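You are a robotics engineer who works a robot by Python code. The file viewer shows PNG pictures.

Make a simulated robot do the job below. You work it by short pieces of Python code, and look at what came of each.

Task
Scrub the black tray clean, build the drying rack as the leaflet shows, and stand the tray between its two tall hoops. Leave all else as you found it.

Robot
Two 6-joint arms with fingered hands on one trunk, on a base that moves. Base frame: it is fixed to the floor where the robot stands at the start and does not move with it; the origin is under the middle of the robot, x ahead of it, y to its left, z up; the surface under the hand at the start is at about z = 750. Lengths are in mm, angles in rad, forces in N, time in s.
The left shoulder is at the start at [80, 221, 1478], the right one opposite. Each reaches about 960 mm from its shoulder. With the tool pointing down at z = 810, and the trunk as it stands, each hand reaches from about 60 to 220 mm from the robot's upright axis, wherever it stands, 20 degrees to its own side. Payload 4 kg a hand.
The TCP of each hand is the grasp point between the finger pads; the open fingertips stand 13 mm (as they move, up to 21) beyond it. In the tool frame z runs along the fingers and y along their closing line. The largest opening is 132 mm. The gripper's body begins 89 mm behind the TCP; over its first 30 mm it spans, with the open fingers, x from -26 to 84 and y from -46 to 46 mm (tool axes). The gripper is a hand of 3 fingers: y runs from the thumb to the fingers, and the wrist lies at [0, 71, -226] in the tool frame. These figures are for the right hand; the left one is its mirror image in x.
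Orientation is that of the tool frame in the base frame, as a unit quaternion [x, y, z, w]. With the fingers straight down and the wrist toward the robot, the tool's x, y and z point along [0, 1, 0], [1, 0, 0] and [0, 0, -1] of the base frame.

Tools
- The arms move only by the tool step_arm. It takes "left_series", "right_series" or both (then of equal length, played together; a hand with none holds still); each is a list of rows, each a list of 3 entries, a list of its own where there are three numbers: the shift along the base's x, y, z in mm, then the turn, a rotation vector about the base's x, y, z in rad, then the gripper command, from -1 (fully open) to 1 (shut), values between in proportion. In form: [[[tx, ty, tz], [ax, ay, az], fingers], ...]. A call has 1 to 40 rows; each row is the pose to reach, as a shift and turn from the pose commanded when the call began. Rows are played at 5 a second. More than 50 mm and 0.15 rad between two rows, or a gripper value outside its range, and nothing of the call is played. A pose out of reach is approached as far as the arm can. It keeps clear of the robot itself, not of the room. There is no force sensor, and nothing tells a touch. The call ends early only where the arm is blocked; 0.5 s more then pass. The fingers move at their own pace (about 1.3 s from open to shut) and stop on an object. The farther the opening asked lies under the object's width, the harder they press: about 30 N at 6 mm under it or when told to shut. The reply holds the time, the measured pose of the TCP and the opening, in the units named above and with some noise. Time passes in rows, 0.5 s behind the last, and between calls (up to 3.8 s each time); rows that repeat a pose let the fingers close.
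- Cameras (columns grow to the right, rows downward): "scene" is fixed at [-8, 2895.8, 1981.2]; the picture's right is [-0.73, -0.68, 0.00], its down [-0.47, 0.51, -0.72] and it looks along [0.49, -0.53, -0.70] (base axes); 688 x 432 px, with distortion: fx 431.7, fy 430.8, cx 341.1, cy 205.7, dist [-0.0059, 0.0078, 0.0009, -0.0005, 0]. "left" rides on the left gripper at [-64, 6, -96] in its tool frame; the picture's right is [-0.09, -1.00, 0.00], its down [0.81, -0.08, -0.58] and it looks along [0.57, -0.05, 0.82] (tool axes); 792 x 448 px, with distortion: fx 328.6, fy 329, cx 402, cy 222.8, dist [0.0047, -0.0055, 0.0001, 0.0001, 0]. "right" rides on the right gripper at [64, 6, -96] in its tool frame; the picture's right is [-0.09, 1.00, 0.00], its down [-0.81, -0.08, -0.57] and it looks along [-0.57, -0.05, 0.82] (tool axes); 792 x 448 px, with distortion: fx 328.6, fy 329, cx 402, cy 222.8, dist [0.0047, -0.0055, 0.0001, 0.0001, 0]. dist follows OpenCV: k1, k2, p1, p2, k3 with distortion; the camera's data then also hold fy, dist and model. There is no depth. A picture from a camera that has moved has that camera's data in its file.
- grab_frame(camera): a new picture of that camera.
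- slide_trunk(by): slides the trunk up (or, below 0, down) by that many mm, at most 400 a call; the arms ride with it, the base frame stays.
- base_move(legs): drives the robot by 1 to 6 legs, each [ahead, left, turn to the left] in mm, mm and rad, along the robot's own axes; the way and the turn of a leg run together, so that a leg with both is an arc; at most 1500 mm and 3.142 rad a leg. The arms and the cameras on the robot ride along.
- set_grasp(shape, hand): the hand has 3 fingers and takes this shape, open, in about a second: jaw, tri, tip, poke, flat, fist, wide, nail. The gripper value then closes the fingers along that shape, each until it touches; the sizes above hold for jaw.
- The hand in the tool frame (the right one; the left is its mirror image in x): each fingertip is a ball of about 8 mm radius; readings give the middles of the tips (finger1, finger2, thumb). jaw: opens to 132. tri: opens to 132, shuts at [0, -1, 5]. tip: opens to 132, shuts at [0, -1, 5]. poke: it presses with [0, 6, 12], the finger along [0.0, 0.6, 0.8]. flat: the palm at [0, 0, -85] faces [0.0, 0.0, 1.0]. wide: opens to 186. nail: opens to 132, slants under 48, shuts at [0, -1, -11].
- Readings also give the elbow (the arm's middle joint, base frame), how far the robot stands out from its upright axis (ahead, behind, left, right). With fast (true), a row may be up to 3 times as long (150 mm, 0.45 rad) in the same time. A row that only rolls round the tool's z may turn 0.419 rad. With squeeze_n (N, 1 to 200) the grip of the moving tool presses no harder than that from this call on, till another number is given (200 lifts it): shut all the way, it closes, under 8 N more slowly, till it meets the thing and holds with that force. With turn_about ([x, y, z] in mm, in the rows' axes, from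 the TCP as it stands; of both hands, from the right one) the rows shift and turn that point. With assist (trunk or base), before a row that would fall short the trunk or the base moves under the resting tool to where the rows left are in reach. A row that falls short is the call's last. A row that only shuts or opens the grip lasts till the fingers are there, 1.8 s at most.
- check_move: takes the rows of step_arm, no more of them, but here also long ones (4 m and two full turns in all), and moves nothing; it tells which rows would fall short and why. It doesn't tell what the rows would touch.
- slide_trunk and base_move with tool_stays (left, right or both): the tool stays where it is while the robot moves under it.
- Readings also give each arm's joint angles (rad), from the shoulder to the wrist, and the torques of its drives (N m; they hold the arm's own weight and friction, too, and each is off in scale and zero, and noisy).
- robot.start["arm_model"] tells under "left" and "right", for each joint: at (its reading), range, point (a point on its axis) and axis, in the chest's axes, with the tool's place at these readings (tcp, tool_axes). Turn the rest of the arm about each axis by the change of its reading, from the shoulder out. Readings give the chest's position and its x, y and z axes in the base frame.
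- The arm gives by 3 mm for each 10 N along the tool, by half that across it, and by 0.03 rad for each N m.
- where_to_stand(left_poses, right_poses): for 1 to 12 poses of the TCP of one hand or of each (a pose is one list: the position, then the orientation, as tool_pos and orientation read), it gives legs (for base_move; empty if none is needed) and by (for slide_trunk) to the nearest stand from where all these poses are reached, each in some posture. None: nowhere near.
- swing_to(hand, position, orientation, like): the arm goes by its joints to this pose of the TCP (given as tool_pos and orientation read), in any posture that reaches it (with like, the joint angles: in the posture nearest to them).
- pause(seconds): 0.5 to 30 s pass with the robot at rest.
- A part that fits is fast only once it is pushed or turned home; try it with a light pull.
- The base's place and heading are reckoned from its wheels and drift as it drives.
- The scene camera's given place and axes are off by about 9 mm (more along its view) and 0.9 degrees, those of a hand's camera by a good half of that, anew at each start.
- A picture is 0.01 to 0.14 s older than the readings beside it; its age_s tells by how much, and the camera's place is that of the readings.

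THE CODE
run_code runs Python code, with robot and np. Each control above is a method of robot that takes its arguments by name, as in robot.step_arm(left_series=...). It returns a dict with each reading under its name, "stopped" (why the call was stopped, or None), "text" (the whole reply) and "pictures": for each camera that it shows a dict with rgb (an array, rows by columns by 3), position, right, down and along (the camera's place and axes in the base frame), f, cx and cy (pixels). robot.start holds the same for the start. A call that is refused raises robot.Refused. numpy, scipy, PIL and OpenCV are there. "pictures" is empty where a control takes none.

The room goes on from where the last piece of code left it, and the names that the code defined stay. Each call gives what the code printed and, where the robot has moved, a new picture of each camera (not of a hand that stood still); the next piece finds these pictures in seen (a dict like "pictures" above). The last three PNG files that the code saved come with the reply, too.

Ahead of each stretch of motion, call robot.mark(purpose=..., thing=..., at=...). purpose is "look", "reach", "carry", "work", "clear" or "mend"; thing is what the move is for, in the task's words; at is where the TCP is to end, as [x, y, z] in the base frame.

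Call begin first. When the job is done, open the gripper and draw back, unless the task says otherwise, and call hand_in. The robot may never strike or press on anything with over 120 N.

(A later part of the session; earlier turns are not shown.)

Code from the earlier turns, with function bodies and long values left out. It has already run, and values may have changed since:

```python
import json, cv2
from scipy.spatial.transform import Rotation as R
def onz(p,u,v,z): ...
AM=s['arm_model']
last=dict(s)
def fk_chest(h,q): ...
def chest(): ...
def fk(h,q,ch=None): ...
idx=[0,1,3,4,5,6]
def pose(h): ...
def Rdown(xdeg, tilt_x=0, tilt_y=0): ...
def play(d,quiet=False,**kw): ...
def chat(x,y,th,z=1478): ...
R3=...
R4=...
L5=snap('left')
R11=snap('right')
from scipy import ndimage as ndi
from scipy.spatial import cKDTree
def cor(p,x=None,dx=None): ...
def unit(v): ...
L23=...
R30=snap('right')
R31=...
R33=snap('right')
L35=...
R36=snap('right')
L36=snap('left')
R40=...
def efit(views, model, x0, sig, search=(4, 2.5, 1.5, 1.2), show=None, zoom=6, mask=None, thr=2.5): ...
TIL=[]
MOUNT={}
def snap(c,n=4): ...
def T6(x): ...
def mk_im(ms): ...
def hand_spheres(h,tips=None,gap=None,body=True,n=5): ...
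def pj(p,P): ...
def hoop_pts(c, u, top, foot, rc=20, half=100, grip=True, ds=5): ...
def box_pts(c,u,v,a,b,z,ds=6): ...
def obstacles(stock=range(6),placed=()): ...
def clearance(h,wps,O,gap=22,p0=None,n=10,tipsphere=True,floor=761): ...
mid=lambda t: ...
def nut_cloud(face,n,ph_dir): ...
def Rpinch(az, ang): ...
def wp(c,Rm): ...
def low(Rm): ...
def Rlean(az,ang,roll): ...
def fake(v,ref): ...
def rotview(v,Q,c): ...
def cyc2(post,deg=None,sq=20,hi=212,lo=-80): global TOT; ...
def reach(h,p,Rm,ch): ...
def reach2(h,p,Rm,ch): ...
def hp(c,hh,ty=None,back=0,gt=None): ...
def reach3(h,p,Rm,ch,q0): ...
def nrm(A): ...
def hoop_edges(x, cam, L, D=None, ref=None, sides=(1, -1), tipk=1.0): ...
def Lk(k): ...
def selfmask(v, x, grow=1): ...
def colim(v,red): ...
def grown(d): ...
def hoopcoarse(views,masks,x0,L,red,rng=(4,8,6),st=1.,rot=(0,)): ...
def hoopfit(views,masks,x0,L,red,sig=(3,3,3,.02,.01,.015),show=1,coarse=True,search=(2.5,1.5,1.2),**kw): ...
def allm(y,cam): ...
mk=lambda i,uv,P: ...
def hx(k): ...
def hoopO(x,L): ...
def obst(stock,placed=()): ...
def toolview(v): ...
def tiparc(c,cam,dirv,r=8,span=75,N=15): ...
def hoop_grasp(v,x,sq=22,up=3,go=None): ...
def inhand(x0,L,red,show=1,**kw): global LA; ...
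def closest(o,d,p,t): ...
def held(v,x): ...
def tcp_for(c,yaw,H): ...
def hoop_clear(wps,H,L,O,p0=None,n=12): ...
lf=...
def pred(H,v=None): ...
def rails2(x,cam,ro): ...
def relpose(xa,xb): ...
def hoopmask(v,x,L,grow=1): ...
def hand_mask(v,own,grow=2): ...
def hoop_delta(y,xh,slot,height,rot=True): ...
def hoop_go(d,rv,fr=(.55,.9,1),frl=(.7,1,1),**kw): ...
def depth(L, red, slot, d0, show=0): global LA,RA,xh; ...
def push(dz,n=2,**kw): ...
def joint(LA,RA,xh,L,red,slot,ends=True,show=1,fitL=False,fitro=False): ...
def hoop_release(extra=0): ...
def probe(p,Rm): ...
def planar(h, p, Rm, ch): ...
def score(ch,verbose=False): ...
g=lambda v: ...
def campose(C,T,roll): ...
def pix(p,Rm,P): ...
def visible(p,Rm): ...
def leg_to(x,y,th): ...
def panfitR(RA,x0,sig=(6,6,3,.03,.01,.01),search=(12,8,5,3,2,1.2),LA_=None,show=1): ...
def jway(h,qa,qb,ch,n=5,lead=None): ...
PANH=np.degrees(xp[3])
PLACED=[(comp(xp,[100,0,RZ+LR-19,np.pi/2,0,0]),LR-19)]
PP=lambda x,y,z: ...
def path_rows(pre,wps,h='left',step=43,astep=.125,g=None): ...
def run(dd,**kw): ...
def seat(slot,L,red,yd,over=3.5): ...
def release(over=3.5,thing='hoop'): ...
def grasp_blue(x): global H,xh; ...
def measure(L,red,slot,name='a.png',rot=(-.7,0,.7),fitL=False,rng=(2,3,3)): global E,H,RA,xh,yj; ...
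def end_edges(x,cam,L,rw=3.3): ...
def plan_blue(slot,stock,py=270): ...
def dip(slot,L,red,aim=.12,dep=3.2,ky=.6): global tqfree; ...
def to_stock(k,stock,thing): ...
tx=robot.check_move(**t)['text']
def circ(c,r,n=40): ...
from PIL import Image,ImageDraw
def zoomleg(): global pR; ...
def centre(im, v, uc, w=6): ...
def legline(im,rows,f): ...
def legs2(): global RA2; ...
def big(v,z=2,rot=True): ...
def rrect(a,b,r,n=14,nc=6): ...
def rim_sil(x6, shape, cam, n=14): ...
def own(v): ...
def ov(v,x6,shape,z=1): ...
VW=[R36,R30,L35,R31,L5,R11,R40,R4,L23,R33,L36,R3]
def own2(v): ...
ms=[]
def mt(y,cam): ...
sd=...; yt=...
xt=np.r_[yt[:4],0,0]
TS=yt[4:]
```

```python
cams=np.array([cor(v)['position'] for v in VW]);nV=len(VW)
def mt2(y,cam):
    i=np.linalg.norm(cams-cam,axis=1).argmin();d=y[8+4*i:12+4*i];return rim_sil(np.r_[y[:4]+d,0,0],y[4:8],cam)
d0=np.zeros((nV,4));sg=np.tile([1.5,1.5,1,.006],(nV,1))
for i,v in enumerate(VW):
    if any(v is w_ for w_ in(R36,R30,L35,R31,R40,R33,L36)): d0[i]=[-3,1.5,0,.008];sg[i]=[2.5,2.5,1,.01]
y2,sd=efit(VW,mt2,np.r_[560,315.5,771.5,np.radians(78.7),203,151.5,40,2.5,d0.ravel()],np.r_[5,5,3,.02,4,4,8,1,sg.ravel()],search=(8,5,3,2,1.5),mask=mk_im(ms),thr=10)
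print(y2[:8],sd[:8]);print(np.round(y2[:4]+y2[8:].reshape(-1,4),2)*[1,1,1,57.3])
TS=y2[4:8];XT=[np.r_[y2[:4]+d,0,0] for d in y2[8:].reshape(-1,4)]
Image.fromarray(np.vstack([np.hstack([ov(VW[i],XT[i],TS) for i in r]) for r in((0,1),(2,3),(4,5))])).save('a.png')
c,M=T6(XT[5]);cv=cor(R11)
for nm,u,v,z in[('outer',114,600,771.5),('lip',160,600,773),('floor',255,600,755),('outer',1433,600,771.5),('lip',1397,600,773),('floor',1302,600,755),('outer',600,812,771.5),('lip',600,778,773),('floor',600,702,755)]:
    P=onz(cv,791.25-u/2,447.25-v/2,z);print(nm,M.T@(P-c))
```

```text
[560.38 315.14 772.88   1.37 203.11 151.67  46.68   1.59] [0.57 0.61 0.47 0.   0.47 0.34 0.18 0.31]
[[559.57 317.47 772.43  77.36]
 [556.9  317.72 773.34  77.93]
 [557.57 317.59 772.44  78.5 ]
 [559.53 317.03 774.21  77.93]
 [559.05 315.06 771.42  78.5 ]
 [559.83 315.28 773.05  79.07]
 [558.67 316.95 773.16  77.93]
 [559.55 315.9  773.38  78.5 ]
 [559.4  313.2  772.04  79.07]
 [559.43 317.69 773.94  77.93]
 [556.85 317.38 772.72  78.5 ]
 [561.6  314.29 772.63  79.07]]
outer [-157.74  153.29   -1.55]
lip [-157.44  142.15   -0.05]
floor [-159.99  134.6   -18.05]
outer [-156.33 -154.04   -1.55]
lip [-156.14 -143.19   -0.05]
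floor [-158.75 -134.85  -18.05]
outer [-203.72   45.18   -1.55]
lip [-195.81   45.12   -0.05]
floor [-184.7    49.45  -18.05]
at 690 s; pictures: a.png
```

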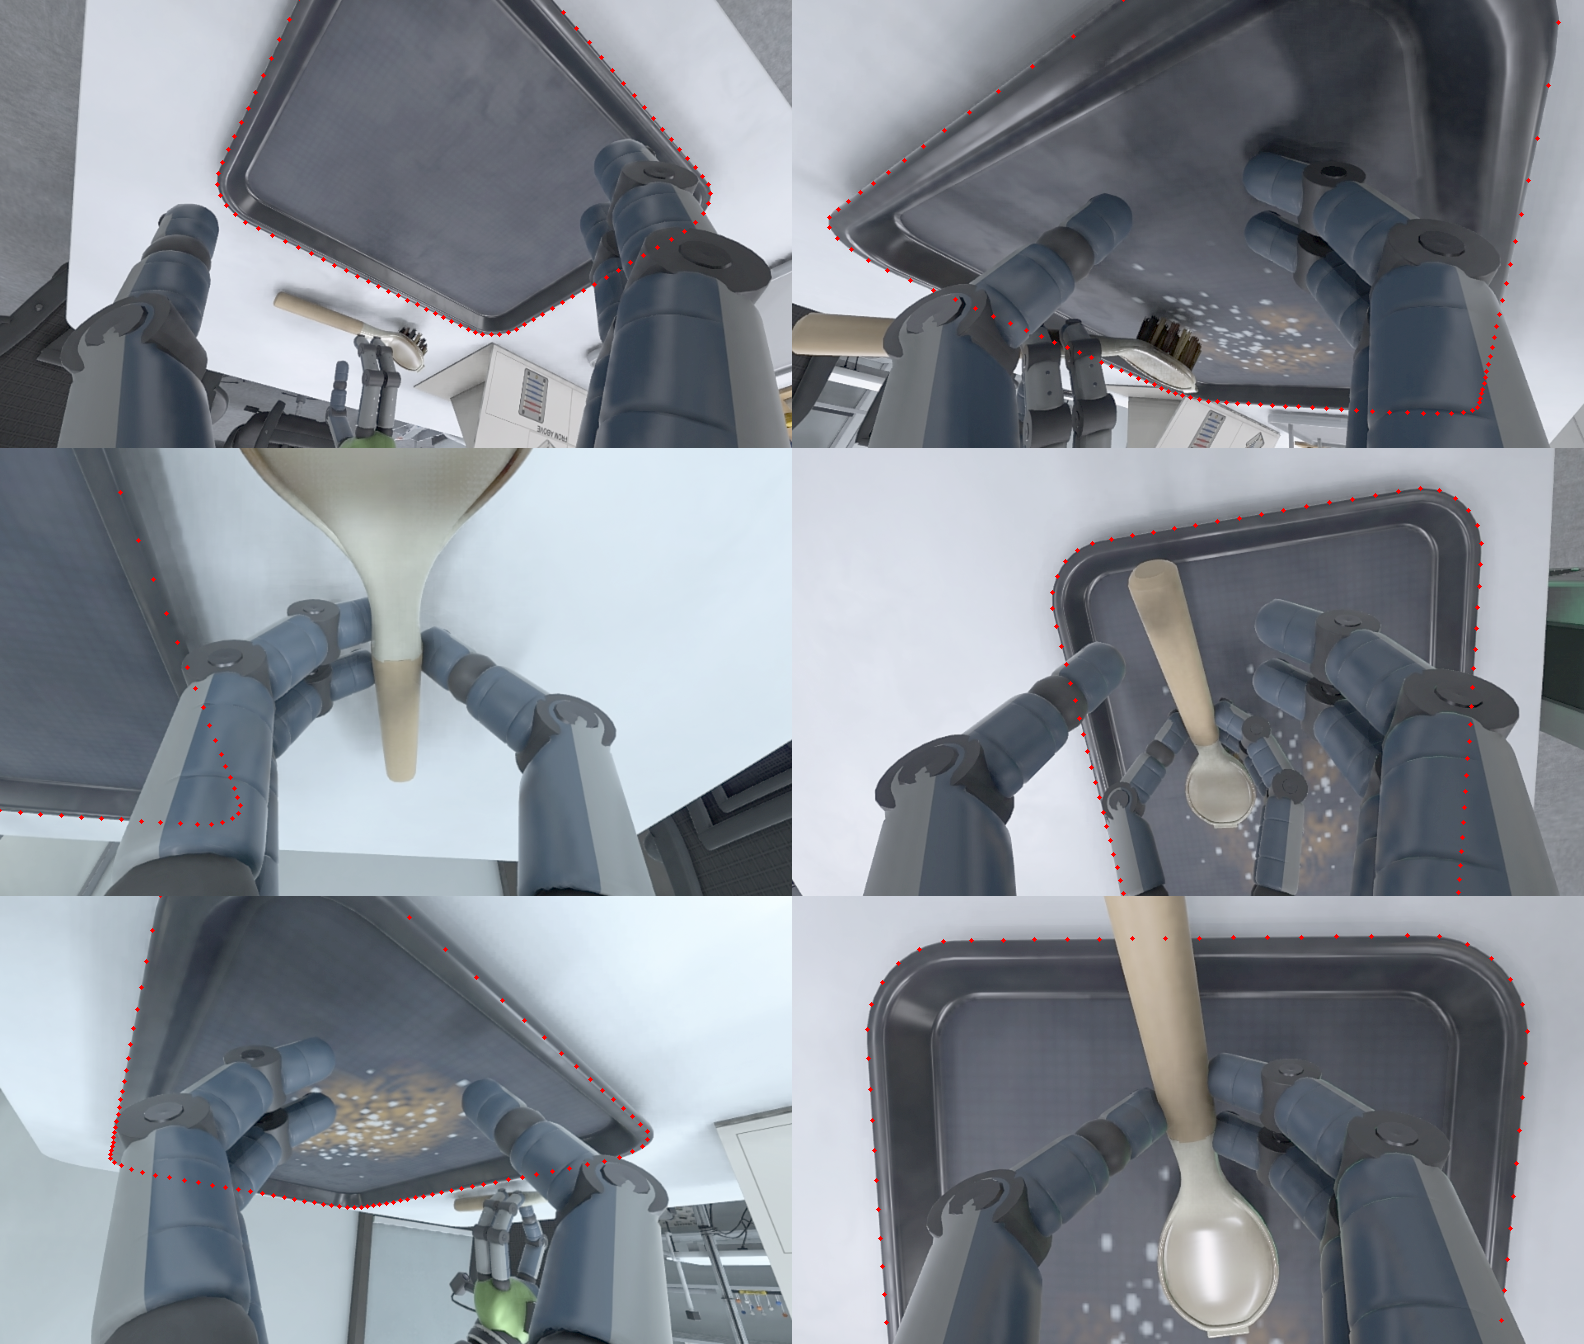

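```python
print(np.array(AM['right']['range']).T,np.array(AM['left']['range']).T)
print({k:last[k] for k in last if k not in('pictures','text')})
print(AM['right']['point'],AM['right']['axis'],AM['right']['at'])
```

```text
[[-1.87 -1.15  0.    0.03 -2.86 -2.01 -3.  ]
 [ 1.87  2.16  0.    2.57  2.86  2.01  3.  ]] [[-1.87 -1.15  0.    0.03 -2.86 -2.01 -3.  ]
 [ 1.87  2.16  0.    2.57  2.86  2.01  3.  ]]
{'stopped': None, 't': 690.1, 'left_tool_pos': [492.4, 871.2, 900.3], 'left_orientation': [0.536, 0.418, 0.452, 0.578], 'left_finger_gap': 29.6, 'left_shape': 'jaw', 'left_fingertips': [[-11.6, 22.4, 5.4], [11.7, 22.9, 4.8], [0.5, -24.5, 3.7]], 'left_joint angles': [-1.222, -0.393, 0.0, 2.002, -0.696, -0.909, 0.906], 'left_joint torques': [-1.65, 1.86, -0.03, 6.96, -0.48, 0.42, -0.02], 'left_elbow': [59.4, 1198.2, 981.4], 'right_tool_pos': [np.float64(655.5035653838078), np.float64(571.5148954189817), np.float64(974.9236634589114)], 'right_orientation': [np.float64(-0.5208962209937725), np.float64(0.7783965115189088), np.float64(0.30897256187501404), np.float64(0.16523302883500868)], 'right_finger_gap': 131.9, 'right_shape': 'jaw', 'right_fingertips': [[11.8, 73.6, 5.9], [-11.7, 74.7, 6.3], [-0.3, -74.5, 4.3]], 'right_joint angles': [0.929, 0.26, 0.0, 1.972, 0.649, -1.855, -2.838], 'right_joint torques': [-0.54, 17.8, 0.27, 8.78, 0.35, 0.3, -0.14], 'right_elbow': [364.6, 612.0, 984.3], 'trunk travel left (down, up)': [-593.0, 247.0], 'robot x, y, heading': [114.6, 877.7, 0.31], 'stands out': [498.0, 290.0, 392.0, 623.0], 'chest position': [116.7, 876.9, 1339.7], 'chest axes': [[0.9528, 0.3035, -0.0012], [-0.3035, 0.9528, 0.0009], [0.0014, -0.0005, 1.0]], 'arm_model': {'left': {'at': [1.13446, 0.54611, 0.0, 1.12137, -0.66794, -1.92108, -1.28858], 'range': [[-1.8675, 1.8675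], [-1.15192, 2.16421], [0.0, 0.0], [0.03491, 2.56563], [-2.86234, 2.86234], [-2.00713, 2.00713], [-3.00197, 3.00197]], 'point': [[76.0, 217.3, 104.4], [76.3, 217.5, 0.8], [101.2, 270.7, -95.1], [173.1, 424.1, -299.2], [220.7, 526.2, -326.1], [318.5, 735.9, -303.0], [273.7, 736.1, -356.8]], 'axis': [[-0.0025, -0.0022, 1.0], [0.9063, -0.4227, 0.0013], [0.0, 0.0, 0.0], [0.9063, -0.4227, 0.0013], [-0.4205, -0.9018, -0.0995], [0.7383, -0.2763, -0.6153], [0.6396, -0.0026, 0.7687]], 'slides': [False, False, False, False, False, False, False], 'tcp': [248.7, 736.7, -528.9], 'tool_axes': [[0.0, 1.0, 0.0034], [1.0, 0.0, 0.0041], [0.0041, 0.0034, -1.0]]}, 'right': {'at': [-0.4866, 0.784, 0.0, 0.62238, 0.34016, -2.01917, 0.53704], 'range': [[-1.8675, 1.8675], [-1.15192, 2.16421], [0.0, 0.0], [0.03491, 2.56563], [-2.86234, 2.86234], [-2.00713, 2.00713], [-3.00197, 3.00197]], 'point': [[76.0, -224.3, 103.4], [76.3, -224.1, -0.2], [146.7, -186.8, -79.6], [334.7, -87.2, -237.9], [424.8, -39.5, -293.0], [627.7, 67.9, -330.3], [582.9, 68.0, -384.1]], 'axis': [[0.0025, 0.0022, -1.0], [0.4676, -0.8839, -0.0008], [0.0, 0.0, 0.0], [0.4676, -0.8839, -0.0008], [0.8724, 0.4617, -0.1604], [0.3934, -0.8581, -0.3301], [-0.6396, 0.0025, -0.7687]], 'slides': [False, False, False, False, False, False, False], 'tcp': [557.9, 68.6, -556.2], 'tool_axes': [[-0.0001, 1.0, 0.0033], [1.0, 0.0001, 0.0042], [0.0042, 0.0033, -1.0]]}}, "left joints allow a turn about the tool's z of": [3.316, -0.873], "right joints allow a turn about the tool's z of": [0.349, -0.175]}
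[[76.0, -224.3, 103.4], [76.3, -224.1, -0.2], [146.7, -186.8, -79.6], [334.7, -87.2, -237.9], [424.8, -39.5, -293.0], [627.7, 67.9, -330.3], [582.9, 68.0, -384.1]] [[0.0025, 0.0022, -1.0], [0.4676, -0.8839, -0.0008], [0.0, 0.0, 0.0], [0.4676, -0.8839, -0.0008], [0.8724, 0.4617, -0.1604], [0.3934, -0.8581, -0.3301], [-0.6396, 0.0025, -0.7687]] [-0.4866, 0.784, 0.0, 0.62238, 0.34016, -2.01917, 0.53704]
at 690 s; pictures: none, as the robot has not moved
```

```python
def rot(ax,t):
    x,y,z=ax;K=np.array([[0,-z,y],[z,0,-x],[-y,x,0]]);return np.eye(3)+np.sin(t)*K+(1-np.cos(t))*K@K
def sp1(w,u,v):
    u=u-w*(w@u);v=v-w*(w@v);return np.arctan2(w@np.cross(u,v),u@v)
wrap=lambda a:(a+np.pi)%(2*np.pi)-np.pi
AK={}
for h in('left','right'):
    m=AM[h];P=np.array(m['point']);A=np.array(m['axis']);A[[0,1,3,4,5,6]]/=np.linalg.norm(A[[0,1,3,4,5,6]],axis=1)[:,None];p0,R0,_=fk_chest(h,np.array(m['at']))
    AK[h]=dict(P=P,A=A,at=np.array(m['at']),R0=R0,wt=R0.T@(P[5]-p0),rg=np.array(m['range']))
def aik(h,p,Rm,ch,branch=-1):
    k=AK[h];P,A,at=k['P'],k['A'],k['at'];Rc=ch[1].T@Rm;W=ch[1].T@(p-ch[0])+Rc@k['wt']
    d=np.linalg.norm(W-P[1]);u=P[5]-P[3];v=P[1]-P[3];w=A[3];up=u-w*(w@u);vp=v-w*(w@v);dd2=d*d-(w@(u-v))**2
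    c=(up@up+vp@vp-dd2)/(2*np.linalg.norm(up)*np.linalg.norm(vp))
    if abs(c)>1: return None
    t0=sp1(w,u,v);t4=[wrap(t0+s*np.arccos(c)+at[3])-at[3] for s in(1,-1)];t4=max(t4);R4=rot(w,t4);W4=P[3]+R4@u
    t1=sp1(A[0],P[5]-P[1],W-P[1]);R1=rot(A[0],t1);t2=sp1(A[1],W4-P[1],R1.T@(W-P[1]));R2=rot(A[1],t2)
    Q=(R1@R2@R4).T@Rc@k['R0'].T;w1,w2,w3=A[4],A[5],A[6];vv=Q@w3;c12=w1@w2
    al=(c12*(w2@w3)-w1@vv)/(c12**2-1);be=(c12*(w1@vv)-w2@w3)/(c12**2-1);cr=np.cross(w1,w2);g2=(1-al*al-be*be-2*al*be*c12)/(cr@cr)
    if g2<0: g2=0
    out=[]
    for s in(1,-1):
        z=al*w1+be*w2+s*np.sqrt(g2)*cr;t6=sp1(w2,w3,z);t5=sp1(w1,z,vv);Q7=(rot(w1,t5)@rot(w2,t6)).T@Q;x=np.cross(w3,w2);t7=sp1(w3,x,Q7@x)
        out.append(wrap(at+[t1,t2,0,t4,t5,t6,t7]))
    return min(out,key=lambda q:-branch*q[5])
def marg(h,q):
    if q is None: return -9
    rg=AK[h]['rg'];m=np.minimum(q-rg[:,0],rg[:,1]-q)[idx].min();sg=1 if h=='left' else -1
    return min(m,(.115-np.sin(-sg*q[0])*np.sin(-q[1])*(-1))*9 if False else 9)
for h in('left','right'): print(aik(h,*pose(h),chest()),last[h+'_joint angles'],AK[h]['wt'])
import time;t=time.time();[aik('right',*pose('right'),chest()) for i in range(200)];print((time.time()-t)/200)
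print(fk('right',np.array([1.,-.5,0,1.5,0,-1,0]),chat(0,0,0,1400))[2][3],fk('right',np.array([-1.,-.5,0,1.5,0,-1,0]),chat(0,0,0,1400))[2][3])
```

```text
[-1.2  -0.4   0.    2.   -0.68 -0.89  0.89] [-1.222, -0.393, 0.0, 2.002, -0.696, -0.909, 0.906] [  -0.03   70.73 -225.62]
[ 0.92  0.26  0.    1.98  0.64 -1.86 -2.83] [0.929, 0.26, 0.0, 1.972, 0.649, -1.855, -2.838] [   0.04   70.75 -225.61]
0.001477835178375244
[   1.   -100.17 1052.63] [   1.08 -346.5  1052.08]
at 690 s; pictures: none, as the robot has not moved
```

```python
def marg(h,q):
    if q is None: return -9
    rg=AK[h]['rg'];m=np.minimum(q-rg[:,0],rg[:,1]-q)[idx].min()
    if q[1]<0 and q[0]>0: m=min(m,(.115-np.sin(q[0])*np.sin(-q[1]))*3)
    return min(m,q[3]-.3)
TC=np.array([559,317.4,752.5]);TH=77.8;FA=np.array([np.sin(np.radians(TH)),-np.cos(np.radians(TH)),0]);LAx=np.array([np.cos(np.radians(TH)),np.sin(np.radians(TH)),0]);Z=np.array([0,0,1.])
def traypath(t0,back,ths=(0,20,40,60,75,88),hand_total=88):
    out=[]
    for th in ths:
        a=np.radians(th);L=285;s=140-back*(th/88)**1.5
        out.append((TC+FA*s+Z*(16*np.cos(a)+L*np.sin(a)+8*np.sin(a)),Rdown(TH,0,t0+th*hand_total/88)))
    return out
res={}
for t0 in(0,-10,-20):
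  for back in(0,):
    best=[]
    w=traypath(t0,back);Rf=Rdown(PANH+90,0,t0+88)
    for x in range(100,331,45):
     for y in range(400,801,50):
      for th in(-.6,-.3,0,.3,.6):
       for z in(1300,1400,1500):
        ch=chat(x,y,th,z);m=marg('right',aik('right',*w[0],ch))
        if m<0: continue
        m1=min(marg('right',aik('right',*p,ch)) for p in w[1:])
        ch2=chat(x,y,th,1580);m2=min(marg('right',aik('right',p,Rf,ch2)) for p in(w[-1][0]+[0,0,255],PP(70,0,500),PP(70,0,290)))
        best.append((round(min(m,m1),2),round(m,2),round(m1,2),round(m2,2),x,y,th,z))
    best.sort(reverse=True);print(t0,back,len(best),best[:6]);print('   with placing',sorted(best,key=lambda b:-min(b[:4]))[:4])
```

```text
0 0 150 [(np.float64(0.1), np.float64(0.25), np.float64(0.1), -9, 280, 400, -0.3, 1500), (np.float64(0.1), np.float64(0.18), np.float64(0.1), -9, 190, 400, 0, 1500), (np.float64(0.1), np.float64(0.1), np.float64(0.1), -9, 325, 400, 0, 1500), (np.float64(0.09), np.float64(0.19), np.float64(0.09), -9, 325, 450, -0.6, 1500), (np.float64(0.09), np.float64(0.18), np.float64(0.09), -9, 235, 400, 0, 1500), (np.float64(0.09), np.float64(0.16), np.float64(0.09), -9, 325, 400, -0.3, 1500)]
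   with placing [(np.float64(0.06), np.float64(0.08), np.float64(0.06), np.float64(0.05), 325, 600, -0.6, 1500), (np.float64(0.06), np.float64(0.24), np.float64(0.06), np.float64(0.04), 190, 550, 0, 1500), (np.float64(0.06), np.float64(0.2), np.float64(0.06), np.float64(0.04), 325, 550, -0.6, 1500), (np.float64(0.06), np.float64(0.16), np.float64(0.06), np.float64(0.04), 190, 600, 0, 1500)]
-10 0 52 [(np.float64(-0.05), np.float64(0.14), np.float64(-0.05), -9, 325, 400, -0.3, 1500), (np.float64(-0.05), np.float64(0.04), np.float64(-0.05), -9, 235, 400, 0, 1500), (np.float64(-0.06), np.float64(0.06), np.float64(-0.06), -9, 280, 400, 0, 1500), (np.float64(-0.06), np.float64(0.01), np.float64(-0.06), -9, 325, 400, 0, 1500), (np.float64(-0.08), np.float64(0.17), np.float64(-0.08), -9, 235, 450, 0, 1500), (np.float64(-0.08), np.float64(0.1), np.float64(-0.08), -9, 190, 400, 0.3, 1500)]
   with placing [(np.float64(-0.12), np.float64(0.15), np.float64(-0.12), np.float64(-0.11), 325, 650, -0.3, 1500), (np.float64(-0.12), np.float64(0.13), np.float64(-0.12), np.float64(-0.1), 235, 550, 0, 1500), (np.float64(-0.12), np.float64(0.06), np.float64(-0.12), np.float64(-0.14), 190, 500, 0.3, 1500), (np.float64(-0.12), np.float64(0.05), np.float64(-0.12), np.float64(-0.14), 325, 550, -0.3, 1500)]
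-20 0 6 [(np.float64(-0.22), np.float64(0.03), np.float64(-0.22), -9, 235, 400, 0.3, 1500), (np.float64(-0.58), np.float64(0.03), np.float64(-0.58), np.float64(-0.44), 325, 700, 0.6, 1500), (np.float64(-0.6), np.float64(0.05), np.float64(-0.6), np.float64(-0.25), 235, 550, 0.3, 1500), (np.float64(-0.85), np.float64(0.01), np.float64(-0.85), np.float64(-0.38), 325, 650, 0, 1500), (np.float64(-1.06), np.float64(0.01), np.float64(-1.06), np.float64(-0.54), 190, 500, 0.6, 1500), (np.float64(-1.26), np.float64(0.01), np.float64(-1.26), np.float64(-0.59), 280, 650, 0.3, 1500)]
   with placing [(np.float64(-0.58), np.float64(0.03), np.float64(-0.58), np.float64(-0.44), 325, 700, 0.6, 1500), (np.float64(-0.6), np.float64(0.05), np.float64(-0.6), np.float64(-0.25), 235, 550, 0.3, 1500), (np.float64(-0.85), np.float64(0.01), np.float64(-0.85), np.float64(-0.38), 325, 650, 0, 1500), (np.float64(-1.06), np.float64(0.01), np.float64(-1.06), np.float64(-0.54), 190, 500, 0.6, 1500)]
at 690 s; pictures: none, as the robot has not moved
```

```python
def tp2(t0,trel=-28,s1=140):
    L=288;w0=[(TC+FA*142+Z*(15+d),Rdown(TH,0,t0)) for d in(50,0)]
    w1=[]
    for th in(25,40,55,70,88):
        a=np.radians(th);w1.append((TC+FA*(142+(s1-142)*th/88)+Z*(15*np.cos(a)+L*np.sin(a)+9*np.sin(a)),Rdown(TH,0,max(t0,th+trel))))
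    Rf=Rdown(PANH+90,0,88+trel)
    w2=[(np.array([740,480,1290.]),Rdown(77,0,88+trel+6)),(PP(70,0,500),Rf),(PP(70,0,290),Rf)]
    return w0,w1,w2
for t0 in(0,-8):
    w0,w1,w2=tp2(t0);best=[]
    for x in range(60,331,30):
     for y in range(380,801,40):
      for th in(-.6,-.4,-.2,0,.2,.4,.6):
        ch=chat(x,y,th,1465);m=min(marg('right',aik('right',*p,ch)) for p in w0)
        if m<0: continue
        ch=chat(x,y,th,1583);m1=min(marg('right',aik('right',*p,ch)) for p in w1);m2=[marg('right',aik('right',*p,ch)) for p in w2]
        best.append((round(float(m),2),round(float(m1),2),*[round(float(a),2) for a in m2],x,y,th,np.round(ch[0]+ch[1]@[76,-224,0])[:2].tolist()))
    print(t0,len(best))
    for b in sorted(best,key=lambda b:-min(b[:2]))[:4]: print('  A',b)
    for b in sorted(best,key=lambda b:-min(b[:5]))[:8]: print('  all',b)
```

```text
0 12
  A (0.05, 0.07, -0.06, -0.37, 0.31, 180, 780, 0.6, [372.0, 640.0])
  A (0.03, 0.04, -0.0, -0.33, 0.3, 180, 780, 0.4, [340.0, 604.0])
  A (0.03, 0.04, 0.03, -9.0, -9.0, 210, 380, -0.2, [243.0, 145.0])
  A (0.03, 0.04, 0.03, -9.0, -9.0, 300, 380, -0.6, [239.0, 151.0])
  all (0.01, -0.01, 0.01, -0.29, 0.3, 150, 740, 0.4, [310.0, 564.0])
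  all (0.02, 0.03, -0.01, -0.33, 0.29, 150, 740, 0.6, [342.0, 600.0])
  all (0.03, 0.04, -0.0, -0.33, 0.3, 180, 780, 0.4, [340.0, 604.0])
  all (0.05, 0.07, -0.06, -0.37, 0.31, 180, 780, 0.6, [372.0, 640.0])
  all (0.02, 0.06, -0.27, -0.4, 0.29, 210, 780, 0.6, [402.0, 640.0])
  all (0.0, 0.0, -0.49, -0.43, 0.26, 240, 780, 0.6, [432.0, 640.0])
  all (0.01, -0.25, -1.02, -0.55, 0.15, 330, 780, 0.6, [522.0, 640.0])
  all (0.01, 0.02, 0.02, -9.0, -9.0, 150, 420, 0, [229.0, 196.0])
-8 0
at 690 s; pictures: none, as the robot has not moved
```

```python
w0,w1,w2=tp2(0)
for b in[(150,740,.4),(200,560,0)]:
    print(b)
    for p in w0: print(aik('right',*p,chat(*b,1465)))
    for p in w1+w2: print(aik('right',*p,chat(*b,1583)))
def tp3(t0,trel=25,s1=140):
    L=288;w0=[(TC+FA*142+Z*(15+d),Rdown(TH+180,0,t0)) for d in(50,0)]
    w1=[]
    for th in(25,40,55,70,88):
        a=np.radians(th);w1.append((TC+FA*(142+(s1-142)*th/88)+Z*(15*np.cos(a)+L*np.sin(a)+9*np.sin(a)),Rdown(TH+180,0,min(t0,-th+trel))))
    Rf=Rdown(PANH+270,0,-88+trel)
    w2=[(np.array([700,480,1290.]),Rdown(257,0,-88+trel)),(PP(70,0,500),Rf),(PP(70,0,290),Rf)]
    return w0,w1,w2
w0,w1,w2=tp3(15)
print(chest()[0],[ (round(v,2)) for v in aik('right',*pose('right'),chest())])
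for b in[(115,877,.31,1340),(150,800,0,1300),(150,700,0,1340),(80,400,0,1340)]:
    print(b)
    for p in w0+w1+w2: print(aik('right',*p,chat(*b)),aik('right',*p,chat(*b),1))
```

```text
(150, 740, 0.4)
[ 0.97  0.51  0.    0.83 -0.25 -2.   -0.38]
[ 0.97  0.67  0.    0.38 -0.23 -1.71 -0.31]
[ 0.97  0.63  0.    0.49 -0.24 -1.78 -0.33]
[ 1.01  0.32  0.    1.21 -0.2  -1.99 -0.43]
[ 1.06  0.16  0.    1.58 -0.11 -1.94 -0.48]
[ 1.13  0.02  0.    1.79  0.01 -1.78 -0.51]
[ 1.22 -0.13  0.    1.86  0.19 -1.45 -0.6 ]
[ 0.57 -0.06  0.    2.52 -0.03 -2.    0.03]
[-0.52  0.26  0.    2.23 -0.43 -2.29  0.84]
[-0.52 -0.02  0.    1.87 -0.32 -1.71  1.09]
(200, 560, 0)
[ 0.13  0.33  0.    1.12  0.06 -2.15  0.1 ]
[ 0.13  0.39  0.    0.88  0.05 -1.96  0.08]
[ 0.13  0.37  0.    0.92  0.06 -1.99  0.09]
[ 0.12  0.16  0.    1.43  0.05 -2.08  0.1 ]
[ 0.11 -0.    0.    1.77  0.02 -1.99  0.11]
[ 0.09 -0.15  0.    1.97 -0.01 -1.78  0.12]
[ 0.06 -0.33  0.    2.03 -0.06 -1.36  0.16]
[-0.57  0.13  0.    2.29 -0.36 -2.06  0.57]
[-1.12  0.72  0.    1.42 -0.38 -2.03  1.16]
[-1.12  0.59  0.    1.02 -0.34 -1.54  1.35]
[ 116.7  876.9 1339.7] [np.float64(0.92), np.float64(0.26), np.float64(0.0), np.float64(1.98), np.float64(0.64), np.float64(-1.86), np.float64(-2.83)]
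(115, 877, 0.31, 1340)
[ 1.06  0.59  0.    1.1   0.22 -1.32  2.59] [ 1.06  0.59  0.    1.1  -2.92  1.32 -0.55]
[ 1.06  0.61  0.    0.93  0.23 -1.17  2.55] [ 1.06  0.61  0.    0.93 -2.91  1.17 -0.59]
[ 1.12  0.47  0.    1.49  0.37 -1.37  2.58] [ 1.12  0.47  0.    1.49 -2.77  1.37 -0.56]
[ 1.18  0.39  0.    1.74  0.54 -1.32  2.57] [ 1.18  0.39  0.    1.74 -2.6   1.32 -0.57]
[ 1.25  0.31  0.    1.88  0.73 -1.19  2.52] [ 1.25  0.31  0.    1.88 -2.41  1.19 -0.62]
[ 1.3   0.23  0.    1.95  0.97 -1.01  2.39] [ 1.3   0.23  0.    1.95 -2.17  1.01 -0.75]
[ 1.35  0.13  0.    1.9   1.44 -0.8   1.99] [ 1.35  0.13  0.    1.9  -1.7   0.8  -1.15]
[ 0.94  0.35  0.    2.61  0.43 -1.17  3.06] [ 0.94  0.35  0.    2.61 -2.72  1.17 -0.08]
[-0.44  0.41  0.    2.56 -1.02 -1.26 -3.  ] [-0.44  0.41  0.    2.56  2.12  1.26  0.14]
[-0.44 -0.16  0.    2.35 -1.41 -0.96 -2.18] [-0.44 -0.16  0.    2.35  1.74  0.96  0.96]
(150, 800, 0, 1300)
[ 0.56  0.47  0.    1.42  0.14 -1.48  2.81] [ 0.56  0.47  0.    1.42 -3.    1.48 -0.33]
[ 0.56  0.45  0.    1.3   0.14 -1.34  2.79] [ 0.56  0.45  0.    1.3  -3.    1.34 -0.35]
[ 0.6   0.38  0.    1.76  0.24 -1.48  2.81] [ 0.6   0.38  0.    1.76 -2.9   1.48 -0.33]
[ 0.65  0.31  0.    1.99  0.36 -1.4   2.81] [ 0.65  0.31  0.    1.99 -2.78  1.4  -0.33]
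[ 0.7   0.24  0.    2.14  0.49 -1.24  2.79] [ 0.7   0.24  0.    2.14 -2.66  1.24 -0.36]
[ 0.75  0.13  0.    2.21  0.66 -0.99  2.69] [ 0.75  0.13  0.    2.21 -2.49  0.99 -0.45]
[ 0.79 -0.01  0.    2.19  1.08 -0.65  2.3 ] [ 0.79 -0.01  0.    2.19 -2.06  0.65 -0.84]
[ 0.18  0.49  0.    2.65 -0.05 -1.35  3.14] [ 0.18  0.49  0.    2.65  3.09  1.35 -0.  ]
[-0.91  0.64  0.    2.23 -1.22 -1.24 -2.89] [-0.91  0.64  0.    2.23  1.93  1.24  0.25]
[-0.91  0.17  0.    2.12 -1.46 -1.11 -2.27] [-0.91  0.17  0.    2.12  1.68  1.11  0.87]
(150, 700, 0, 1340)
[ 0.39  0.32  0.    1.52  0.07 -1.42  2.97] [ 0.39  0.32  0.    1.52 -3.07  1.42 -0.17]
[ 0.39  0.31  0.    1.4   0.07 -1.28  2.96] [ 0.39  0.31  0.    1.4  -3.07  1.28 -0.18]
[ 0.41  0.22  0.    1.87  0.13 -1.4   2.96] [ 0.41  0.22  0.    1.87 -3.01  1.4  -0.18]
[ 0.44  0.13  0.    2.1   0.19 -1.29  2.95] [ 0.44  0.13  0.    2.1  -2.95  1.29 -0.19]
[ 0.47  0.04  0.    2.26  0.27 -1.1   2.92] [ 0.47  0.04  0.    2.26 -2.87  1.1  -0.22]
[ 0.5  -0.08  0.    2.32  0.41 -0.81  2.82] [ 0.5  -0.08  0.    2.32 -2.73  0.81 -0.32]
[ 0.53 -0.22  0.    2.27  0.93 -0.39  2.32] [ 0.53 -0.22  0.    2.27 -2.21  0.39 -0.82]
[-0.23  0.33  0.    2.65 -0.48 -1.2  -3.07] [-0.23  0.33  0.    2.65  2.66  1.2   0.07]
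[-1.04  0.66  0.    1.95 -1.43 -1.23 -2.61] [-1.04  0.66  0.    1.95  1.71  1.23  0.54]
[-1.04  0.31  0.    1.79 -1.63 -1.21 -2.06] [-1.04  0.31  0.    1.79  1.51  1.21  1.09]
(80, 400, 0, 1340)
[-0.21  0.45  0.    1.33 -0.18 -1.38 -2.72] [-0.21  0.45  0.    1.33  2.96  1.38  0.42]
[-0.21  0.45  0.    1.19 -0.19 -1.24 -2.69] [-0.21  0.45  0.    1.19  2.96  1.24  0.45]
[-0.26  0.34  0.    1.69 -0.3  -1.4  -2.71] [-0.26  0.34  0.    1.69  2.84  1.4   0.43]
[-0.32  0.26  0.    1.92 -0.45 -1.32 -2.7 ] [-0.32  0.26  0.    1.92  2.7   1.32  0.44]
[-0.38  0.18  0.    2.07 -0.61 -1.17 -2.65] [-0.38  0.18  0.    2.07  2.53  1.17  0.49]
[-0.44  0.09  0.    2.13 -0.83 -0.95 -2.51] [-0.44  0.09  0.    2.13  2.31  0.95  0.63]
[-0.48 -0.03  0.    2.08 -1.34 -0.69 -2.06] [-0.48 -0.03  0.    2.08  1.8   0.69  1.08]
[-0.85  0.64  0.    1.92 -1.27 -1.11 -2.58] [-0.85  0.64  0.    1.92  1.87  1.11  0.56]
None None
None None
at 690 s; pictures: none, as the robot has not moved
```

```python
ZT=752.5
PROF=np.array([[-134.5,0],[-151.7,20.4],[-150.5,19],[-150.5,22]])   # near side of the section (s,z)
def tray_pose(th,s_grip,G,lift=0):
    # tray turned up by th about its long axis, resting on the table; G=(s,z) of the TCP in the tray's section
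    a=np.radians(th);Q=np.array([[np.cos(a),-np.sin(a)],[np.sin(a),np.cos(a)]]);z0=-(PROF@Q.T)[:,1].min();gq=Q@G
    return TC+FA*s_grip+Z*(z0+gq[1]+lift)
G0=np.array([140.,14.5]);T0=27
def wpiv(s1,trel=33,ths=(10,25,40,55,70,88)):
    return [(tray_pose(th,140+(s1-140)*(1-np.cos(np.radians(th)))/.965,G0),Rdown(TH+180,0,min(T0,trel-th))) for th in ths]
def mR(q): return -9 if q is None or q[6]<0 else marg('right',q)
bx,by,bt=last['robot x, y, heading']
for zc in(1200,1240,1280,1310):
  for s1 in(140,90,50,20):
    ch=chat(bx,by,bt,zc);wg=[(tray_pose(0,140,G0,l),Rdown(TH+180,0,T0)) for l in(50,0)];wp=wpiv(s1);wl=[(wp[-1][0]+Z*l,wp[-1][1]) for l in(130,260)]
    print(zc,s1,[round(float(mR(aik('right',*p,ch))),2) for p in wg+wp+wl])
print(wp[-1][0]);Rf=Rdown(PANH+270,0,33-90)
for zc in(1240,1280):
    best=[]
    for x in range(0,261,40):
     for y in range(1000,1401,50):
      for th in(-.3,-.1,.1,.31):
        ch=chat(x,y,th,zc);m=min(mR(aik('right',PP(77,0,z),Rf,ch)) for z in(500,400,292));m=min(m,mR(aik('right',PP(10,0,292),Rf,ch)));best.append((round(float(m),2),x,y,th))
    best.sort(reverse=True);print(zc,best[:12]);print([b for b in best if b[3]==.31][:8])
```

```text
1200 140 [0.27, 0.34, 0.3, 0.27, 0.26, 0.24, 0.25, 0.39, 0.11, -0.06]
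1200 90 [0.27, 0.34, 0.3, 0.26, 0.26, 0.23, 0.24, 0.35, 0.07, -0.13]
1200 50 [0.27, 0.34, 0.29, 0.25, 0.26, 0.23, 0.23, 0.28, 0.04, -9.0]
1200 20 [0.27, 0.34, 0.29, 0.24, 0.26, 0.23, 0.23, 0.23, 0.01, -9.0]
1240 140 [0.34, 0.36, 0.35, 0.33, 0.3, 0.29, 0.32, 0.5, 0.19, -0.02]
1240 90 [0.34, 0.36, 0.35, 0.33, 0.3, 0.29, 0.32, 0.39, 0.15, -0.08]
1240 50 [0.34, 0.36, 0.35, 0.33, 0.3, 0.29, 0.32, 0.32, 0.13, -0.13]
1240 20 [0.34, 0.36, 0.35, 0.33, 0.31, 0.29, 0.32, 0.27, 0.11, -9.0]
1280 140 [0.35, 0.37, 0.36, 0.35, 0.34, 0.34, 0.39, 0.54, 0.27, 0.03]
1280 90 [0.35, 0.37, 0.36, 0.36, 0.34, 0.35, 0.4, 0.44, 0.25, -0.02]
1280 50 [0.35, 0.37, 0.36, 0.36, 0.35, 0.35, 0.4, 0.35, 0.23, -0.06]
1280 20 [0.35, 0.37, 0.36, 0.36, 0.35, 0.35, 0.39, 0.28, 0.2, -0.09]
1310 140 [0.36, 0.38, 0.37, 0.38, 0.37, 0.39, 0.46, 0.54, 0.34, 0.08]
1310 90 [0.36, 0.38, 0.37, 0.38, 0.38, 0.39, 0.46, 0.44, 0.33, 0.03]
1310 50 [0.36, 0.38, 0.37, 0.38, 0.38, 0.4, 0.46, 0.35, 0.27, -0.0]
1310 20 [0.36, 0.38, 0.37, 0.38, 0.38, 0.4, 0.42, 0.28, 0.22, -0.03]
[ 578.54  313.18 1043.82]
1240 [(0.05, 0, 1400, -0.3), (0.04, 0, 1400, 0.31), (0.04, 0, 1400, -0.1), (0.03, 40, 1400, -0.3), (0.03, 0, 1400, 0.1), (0.02, 40, 1400, 0.31), (0.01, 80, 1400, -0.3), (0.01, 40, 1400, 0.1), (0.01, 40, 1400, -0.1), (-0.01, 120, 1400, -0.3), (-0.01, 80, 1400, 0.31), (-0.01, 80, 1400, -0.1)]
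[(0.04, 0, 1400, 0.31), (0.02, 40, 1400, 0.31), (-0.01, 80, 1400, 0.31), (-0.02, 0, 1350, 0.31), (-0.05, 120, 1400, 0.31), (-0.05, 40, 1350, 0.31), (-0.08, 160, 1400, 0.31), (-0.08, 0, 1300, 0.31)]
1280 [(0.08, 0, 1400, 0.31), (0.08, 0, 1400, -0.3), (0.07, 0, 1400, 0.1), (0.06, 40, 1400, 0.31), (0.06, 40, 1400, -0.3), (0.06, 0, 1400, -0.1), (0.05, 40, 1400, -0.1), (0.04, 80, 1400, -0.3), (0.04, 40, 1400, 0.1), (0.03, 80, 1400, 0.31), (0.02, 120, 1400, -0.3), (0.02, 80, 1400, 0.1)]
[(0.08, 0, 1400, 0.31), (0.06, 40, 1400, 0.31), (0.03, 80, 1400, 0.31), (0.01, 120, 1400, 0.31), (0.01, 0, 1350, 0.31), (-0.01, 40, 1350, 0.31), (-0.02, 160, 1400, 0.31), (-0.04, 200, 1400, 0.31)]
at 690 s; pictures: none, as the robot has not moved
```

```python
ch=chest()
for s1 in(140,80,40):
    wg=[(tray_pose(0,140,G0,l),Rdown(TH+180,0,T0)) for l in(50,0)];wp=wpiv(s1)
    print(s1,[round(float(mR(aik('right',*p,ch))),2) for p in wg+wp])
for p in wg+wp: print(aik('right',*p,ch))
best=[]
for x in range(60,261,40):
  for y in range(1150,1401,50):
    ch=chat(x,y,.31,1583);qs=[aik('right',p,Rf,ch) for p in(PP(77,0,500),PP(77,0,400),PP(77,0,292),PP(10,0,310))];best.append((round(float(min(mR(q) for q in qs)),2),x,y,[round(float(mR(q)),2) for q in qs]))
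for b in sorted(best,reverse=True)[:25]: print(b)
```

```text
140 [0.37, 0.21, 0.38, 0.39, 0.4, 0.43, 0.52, 0.54]
80 [0.37, 0.21, 0.38, 0.39, 0.4, 0.44, 0.53, 0.43]
40 [0.37, 0.21, 0.38, 0.4, 0.41, 0.45, 0.48, 0.34]
[ 1.02  0.76  0.    0.8   0.11 -1.36  2.63]
[ 1.02  0.83  0.    0.51  0.11 -1.15  2.61]
[ 1.03  0.69  0.    0.92  0.14 -1.35  2.62]
[ 1.09  0.52  0.    1.41  0.29 -1.45  2.61]
[ 1.17  0.4   0.    1.73  0.46 -1.43  2.59]
[ 1.27  0.29  0.    1.95  0.66 -1.35  2.56]
[ 1.39  0.17  0.    2.08  0.91 -1.22  2.46]
[ 1.53  0.01  0.    2.12  1.33 -1.05  2.17]
(0.56, 60, 1400, [0.67, 0.66, 0.66, 0.56])
(0.19, 100, 1400, [0.59, 0.59, 0.59, 0.19])
(0.06, 140, 1400, [0.5, 0.5, 0.5, 0.06])
(0.04, 60, 1350, [0.56, 0.74, 0.74, 0.04])
(-0.04, 180, 1400, [0.41, 0.29, 0.27, -0.04])
(-0.1, 220, 1400, [0.31, 0.17, 0.15, -0.1])
(-0.11, 260, 1400, [0.2, 0.09, 0.07, -0.11])
(-0.14, 100, 1350, [0.47, 0.28, 0.27, -0.14])
(-0.22, 60, 1300, [0.45, 0.23, 0.22, -0.22])
(-0.3, 140, 1350, [0.41, 0.1, 0.08, -0.3])
(-0.4, 60, 1250, [0.27, 0.05, 0.03, -0.4])
(-0.41, 180, 1350, [0.21, -0.06, -0.08, -0.41])
(-0.41, 60, 1150, [-0.01, -0.08, -0.09, -0.41])
(-0.43, 100, 1300, [0.27, 0.02, 0.0, -0.43])
(-0.48, 260, 1350, [-0.02, -0.3, -0.31, -0.48])
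(-0.48, 220, 1350, [0.08, -0.2, -0.22, -0.48])
(-0.48, 60, 1200, [0.14, -0.06, -0.07, -0.48])
(-0.62, 140, 1300, [0.07, -0.19, -0.2, -0.62])
(-0.65, 100, 1250, [0.05, -0.18, -0.19, -0.65])
(-0.65, 100, 1150, [-0.13, -0.3, -0.29, -0.65])
(-0.74, 100, 1200, [-0.09, -0.3, -0.3, -0.74])
(-0.77, 180, 1300, [-0.12, -0.39, -0.4, -0.77])
(-0.84, 260, 1300, [-0.42, -0.68, -0.68, -0.84])
(-0.85, 220, 1300, [-0.29, -0.56, -0.56, -0.85])
(-0.88, 140, 1250, [-0.18, -0.42, -0.43, -0.88])
at 690 s; pictures: none, as the robot has not moved
```

```python
print(MOUNT['left'])
mpos,mR_=MOUNT['left']
def lookpose(c,tgt,roll,du=0,dv=0):
    a=unit(tgt-c);r=unit(np.cross(a,Z));d=np.cross(a,r);Rc=np.stack([r,d,a],1)@rot([0,0,1],np.radians(roll))@rot([1,0,0],np.radians(-dv))@rot([0,1,0],np.radians(du))
    Rm=Rc@mR_.T;return c-Rm@mpos,Rm
qL0=np.array(last['left_joint angles']);out=[]
for st in[(110,1400,0,1583),(150,1400,-.15,1583),(80,1400,.15,1583),(110,1380,0,1520)]:
    ch=chat(*st);print(st,[round(float(mR(aik('right',p,Rf,ch))),2) for p in(PP(77,0,500),PP(77,0,400),PP(77,0,292),PP(10,0,310))])
    o=[]
    for py in(370,430,490):
      for pz in(250,300,350,400):
        for roll in range(0,360,20):
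          for dv in(0,15):
            p,Rm=lookpose(PP(80,py,pz),PP(80,0,190),roll,0,dv)
            for br in(-1,1):
                q=aik('left',p,Rm,ch,br);m=marg('left',q)
                if m>.15: o.append((round(float(np.abs(q-qL0).max()),2),py,pz,roll,dv,round(float(m),2),q))
    o.sort(key=lambda t:np.hypot(t[1],t[2]-190)/100+t[0])
    for t in o[:5]: print('   ',t)
```

```text
(array([-64.16,   7.28, -96.36]), array([[-0.09,  0.81,  0.57],
       [-1.  , -0.08, -0.05],
       [ 0.  , -0.58,  0.82]]))
(110, 1400, 0, 1583) [0.62, 0.83, 1.01, 0.22]
    (1.49, 370, 350, 200, 15, 0.35, array([-0.6 ,  0.78,  0.  ,  0.65, -1.91,  0.45, -0.59]))
    (1.8, 370, 350, 200, 0, 0.33, array([-0.65,  0.8 ,  0.  ,  0.63, -2.5 ,  0.35, -0.19]))
    (1.6, 370, 400, 220, 0, 0.5, array([-0.66,  0.67,  0.  ,  0.93,  0.82, -0.38,  2.51]))
    (1.62, 370, 400, 220, 0, 0.54, array([-0.66,  0.67,  0.  ,  0.93, -2.32,  0.38, -0.63]))
    (1.69, 370, 400, 200, 15, 0.48, array([-0.61,  0.76,  0.  ,  0.86, -2.39,  0.55, -0.17]))
(150, 1400, -0.15, 1583) [0.59, 0.79, 1.01, 0.18]
    (1.47, 370, 250, 180, 15, 0.23, array([-0.45,  0.69,  0.  ,  0.53, -1.61,  0.44, -0.52]))
    (1.52, 370, 250, 180, 0, 0.24, array([-0.5 ,  0.72,  0.  ,  0.54, -2.22,  0.36, -0.09]))
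    (1.52, 370, 300, 200, 15, 0.65, array([-0.48,  0.51,  0.  ,  0.95, -1.78,  0.43, -0.61]))
    (1.61, 370, 300, 180, 15, 0.56, array([-0.47,  0.61,  0.  ,  0.86, -2.31,  0.51,  0.13]))
    (1.57, 370, 350, 220, 0, 0.67, array([-0.55,  0.44,  0.  ,  1.15, -2.19,  0.31, -0.67]))
(80, 1400, 0.15, 1583) [0.65, 0.86, 0.88, 0.28]
    (2.11, 430, 400, 220, 0, 0.28, array([-0.67,  0.85,  0.  ,  0.58,  1.42, -0.43,  1.92]))
    (1.57, 490, 400, 200, 15, 0.25, array([-0.53,  0.91,  0.  ,  0.55, -1.87,  0.66, -0.66]))
    (2.13, 430, 400, 220, 0, 0.28, array([-0.67,  0.85,  0.  ,  0.58, -1.73,  0.43, -1.22]))
    (1.6, 490, 400, 200, 0, 0.32, array([-0.59,  0.88,  0.  ,  0.62, -2.29,  0.55, -0.44]))
    (2.22, 430, 400, 220, 15, 0.16, array([-0.61,  0.91,  0.  ,  0.46, -1.47,  0.67, -1.31]))
(110, 1380, 0, 1520) [0.43, 0.64, 0.9, 0.13]
    (1.44, 370, 300, 200, 15, 0.51, array([-0.55,  0.7 ,  0.  ,  0.81, -1.85,  0.51, -0.54]))
    (1.55, 370, 300, 180, 15, 0.35, array([-0.55,  0.83,  0.  ,  0.65, -2.24,  0.57,  0.04]))
    (1.78, 370, 250, 200, 0, 0.27, array([-0.59,  0.76,  0.  ,  0.57, -1.65,  0.34, -0.87]))
    (1.69, 370, 300, 200, 0, 0.47, array([-0.61,  0.71,  0.  ,  0.83, -2.39,  0.43, -0.2 ]))
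    (1.55, 370, 350, 220, 0, 0.65, array([-0.62,  0.61,  0.  ,  1.06, -2.21,  0.42, -0.64]))
at 690 s; pictures: none, as the robot has not moved
```

```python
def tray_cloud(x6,step=8):
    # x6: pose of the rim's centre line
    c,M=T6(x6);out=[]
    for ins,dz,r in((1.6,0,1.6),(5.5,0,1.6),(9,0,1.6),(11.5,-4.5,1),(13.5,-9.5,1),(15.5,-14,1),(17.5,-19,1)):
        P,T,N=rrect(203.1-ins,151.7-ins,46.7-ins,n=int(210/step),nc=7);out.append(np.c_[(P+[0,0,dz])@M.T+c,np.full(len(P),r)])
    X,Y=np.meshgrid(np.arange(-180,181,12),np.arange(-132,133,12));P=np.c_[X.ravel(),Y.ravel(),np.full(X.size,-19.2)];out.append(np.c_[P@M.T+c,np.full(len(P),1.2)])
    return np.vstack(out)
xt=np.array([559,317.4,772.9,np.radians(77.8),0,0])
b1=onz(cor(R36),276,299,762);b2=onz(cor(R36),412,352,790);print(b1,b2)
brush=np.array([[*(b1+(b2-b1)*t),11+12*(t>.8)] for t in np.linspace(0,1.08,30)])
O=np.vstack([obst([],PLACED),lf,brush,tray_cloud(xt)])
RG=Rdown(TH+180,0,T0);pa=TC+FA*146+Z*82;ch=chest();qa=np.array(last['right_joint angles']);qb=aik('right',pa,RG,ch);print(qa,qb,pa)
def jrows(h,qa,qb,n,ch,ga,gb,lead=None,bump=None):
    w=np.ones(n);w[0]=.45;w[1]=.85;w[-1]=.35;w[-2]=.75;u=np.cumsum(w)/w.sum();p0,R0=pose(h);pf,Rf_=fk(h,qa,ch)[:2];rows=[];W=[]
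    for t in u:
        f=np.full(7,t)
        for j,pw in(lead or {}).items(): f[j]=t**pw
        p,Rm=fk(h,qa+(qb-qa)*f+(0 if bump is None else np.array(bump)*np.sin(np.pi*t)),ch)[:2];p=p+(p0-pf)*(1-t);Rm=R.from_rotvec(R.from_matrix(R0@Rf_.T).as_rotvec()*(1-t)).as_matrix()@Rm
        W.append((p,Rm));rows.append([list(map(float,p-p0)),list(map(float,R.from_matrix(Rm@R0.T).as_rotvec())),float(ga+(gb-ga)*min(1,t*1.6))])
    pp=[(p0,R0)]+W;print('max step %.1f mm %.3f rad'%(max(np.linalg.norm(a[0]-b[0]) for a,b in zip(pp,pp[1:])),max(R.from_matrix(a[1]@b[1].T).magnitude() for a,b in zip(pp,pp[1:]))))
    return rows,W
GA=1-2*34/132
rows,W=jrows('right',qa,qb,40,ch,-1,GA);tree=cKDTree(O[:,:3])
for i,((p,Rm),r) in enumerate(zip(W,rows)):
    S=hand_spheres('right',gap=(1-r[2])*66);C=p+S[:,:3]@Rm.T;d,j=tree.query(C);c=d-O[j,3]-S[:,3]
    if i%3==0 or i==39: print(i,p.round(),Rm[:,2],round(c.min()),O[j[c.argmin()],:3].round())
```

```text
[800.33 179.36 762.  ] [799.61 374.85 790.  ]
[ 0.93  0.26  0.    1.97  0.65 -1.85 -2.84] [ 1.01  0.78  0.    0.82  0.11 -1.39  2.64] [701.7  286.55 834.5 ]
max step 22.0 mm 0.158 rad
0 [661. 573. 977.] [-0.05  0.68 -0.73] 132 [659. 730. 960.]
3 [700. 572. 988.] [ 0.13  0.81 -0.58] 119 [697. 723. 965.]
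6 [749. 555. 997.] [ 0.38  0.82 -0.44] 102 [865. 501. 889.]
9 [798. 520. 999.] [ 0.63  0.7  -0.35] 72 [870. 479. 906.]
12 [837. 469. 991.] [ 0.82  0.47 -0.32] 48 [876. 477. 914.]
15 [861. 410. 976.] [ 0.92  0.17 -0.36] 56 [922. 466. 991.]
18 [865. 350. 953.] [ 0.89 -0.13 -0.45] 105 [881. 476. 923.]
21 [851. 297. 927.] [ 0.73 -0.39 -0.56] 94 [800. 361. 788.]
24 [821. 258. 901.] [ 0.48 -0.55 -0.68] 85 [800. 340. 785.]
27 [785. 237. 877.] [ 0.19 -0.59 -0.78] 68 [800. 267. 775.]
30 [748. 235. 859.] [-0.1  -0.51 -0.85] 61 [800. 259. 773.]
33 [719. 247. 846.] [-0.31 -0.33 -0.89] 61 [701. 262. 773.]
36 [703. 269. 838.] [-0.43 -0.08 -0.9 ] 45 [704. 278. 773.]
39 [701. 286. 834.] [-0.44  0.1  -0.89] 40 [706. 286. 773.]
at 690 s; pictures: none, as the robot has not moved
```

```python
rows,W=jrows('right',qa,qb,32,ch,-1,GA)
tx=robot.check_move(right_series=rows)['text'];print(tx[:600]);assert tx.startswith('every')
robot.mark(purpose='reach',thing='black tray',at=list(map(float,tray_pose(0,140,G0))))
r=play({'right_series':rows},fast=True);print(pose('right')[0],W[-1][0],np.degrees(R.from_matrix(pose('right')[1]@RG.T).as_rotvec()))
RT1=snap('right',8);Image.fromarray(ov(RT1,xt,TS)).resize((1584,896),Image.BICUBIC).save('a.png')
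```

```text
max step 27.8 mm 0.199 rad
right hand would fall short: row 17 (row 17: the arm is stretched; short by 18.0 mm and 4.294 rad; another posture of the arm reaches the last pose; with assist the robot looks for a place from which the rows are in reach)
right fingertips at the last pose, as now bent (base frame): [[632.0, 290.0, 863.0], [637.0, 313.0, 863.0], [765.0, 273.0, 797.0]]
Traceback (most recent call last):
  File "code356", line 2, in <module>
    tx=robot.check_move(right_series=rows)['text'];print(tx[:600]);assert tx.startswith('every')
                                                                          ~~~~~~~~~~~~~^^^^^^^^^
AssertionError
at 690 s; pictures: scene
```

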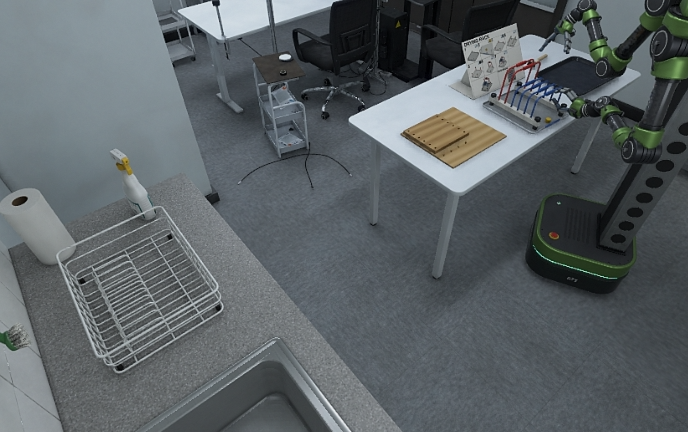

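```python
def unwrap_rows(rows):
    prev=np.zeros(3);out=[];mx=0
    for p,rv,gg in rows:
        v=np.array(rv);n=np.linalg.norm(v);c=[v,v-2*np.pi*v/max(n,1e-9)];v=min(c,key=lambda x:np.linalg.norm(x-prev));mx=max(mx,np.linalg.norm(v-prev));prev=v;out.append([p,list(map(float,v)),gg])
    print('largest change of the turn vector %.3f'%mx,np.linalg.norm(prev));return out
rows2=unwrap_rows(rows);tx=robot.check_move(right_series=rows2)['text'];print(tx[:600])
```

```text
largest change of the turn vector 0.752 5.581140490455999
every row is in reach
right fingertips at the last pose, as now bent (base frame): [[632.0, 290.0, 863.0], [637.0, 313.0, 863.0], [765.0, 273.0, 797.0]]
at 690 s; pictures: scene
```

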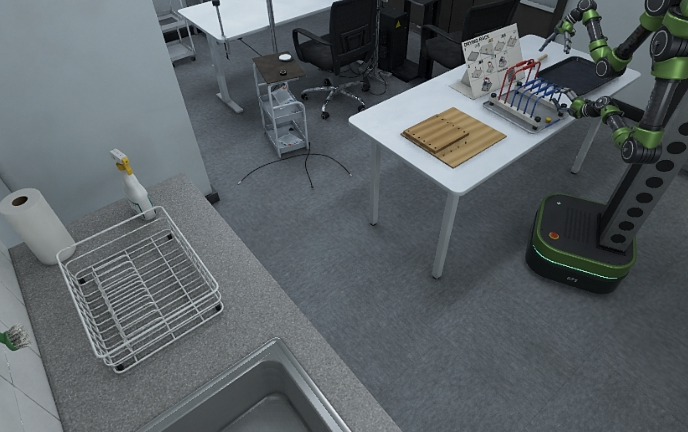

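```python
robot.mark(purpose='reach',thing='black tray',at=list(map(float,tray_pose(0,140,G0))))
try:
    r=play({'right_series':rows2},fast=True);print(pose('right')[0],W[-1][0],np.degrees(R.from_matrix(pose('right')[1]@RG.T).as_rotvec()))
    RT1=snap('right',8);Image.fromarray(ov(RT1,xt,TS)).resize((1584,896),Image.BICUBIC).save('a.png')
except robot.Refused as e: print('refused',e)
```

```text
right [702.3 287.1 833.7] head -102.2 z [-0.446, 0.095, -0.89] gap 34.1 q [1.016, 0.78, 0.0, 0.808, 0.106, -1.389, 2.639] tq [-0.89, 29.99, 0.27, 9.89, -0.08, 0.21, -0.21]
[702.3 287.1 833.7] [701.5  286.48 834.47] [-0.09  0.15 -0.05]
at 697 s; pictures: scene, right, a.png
```

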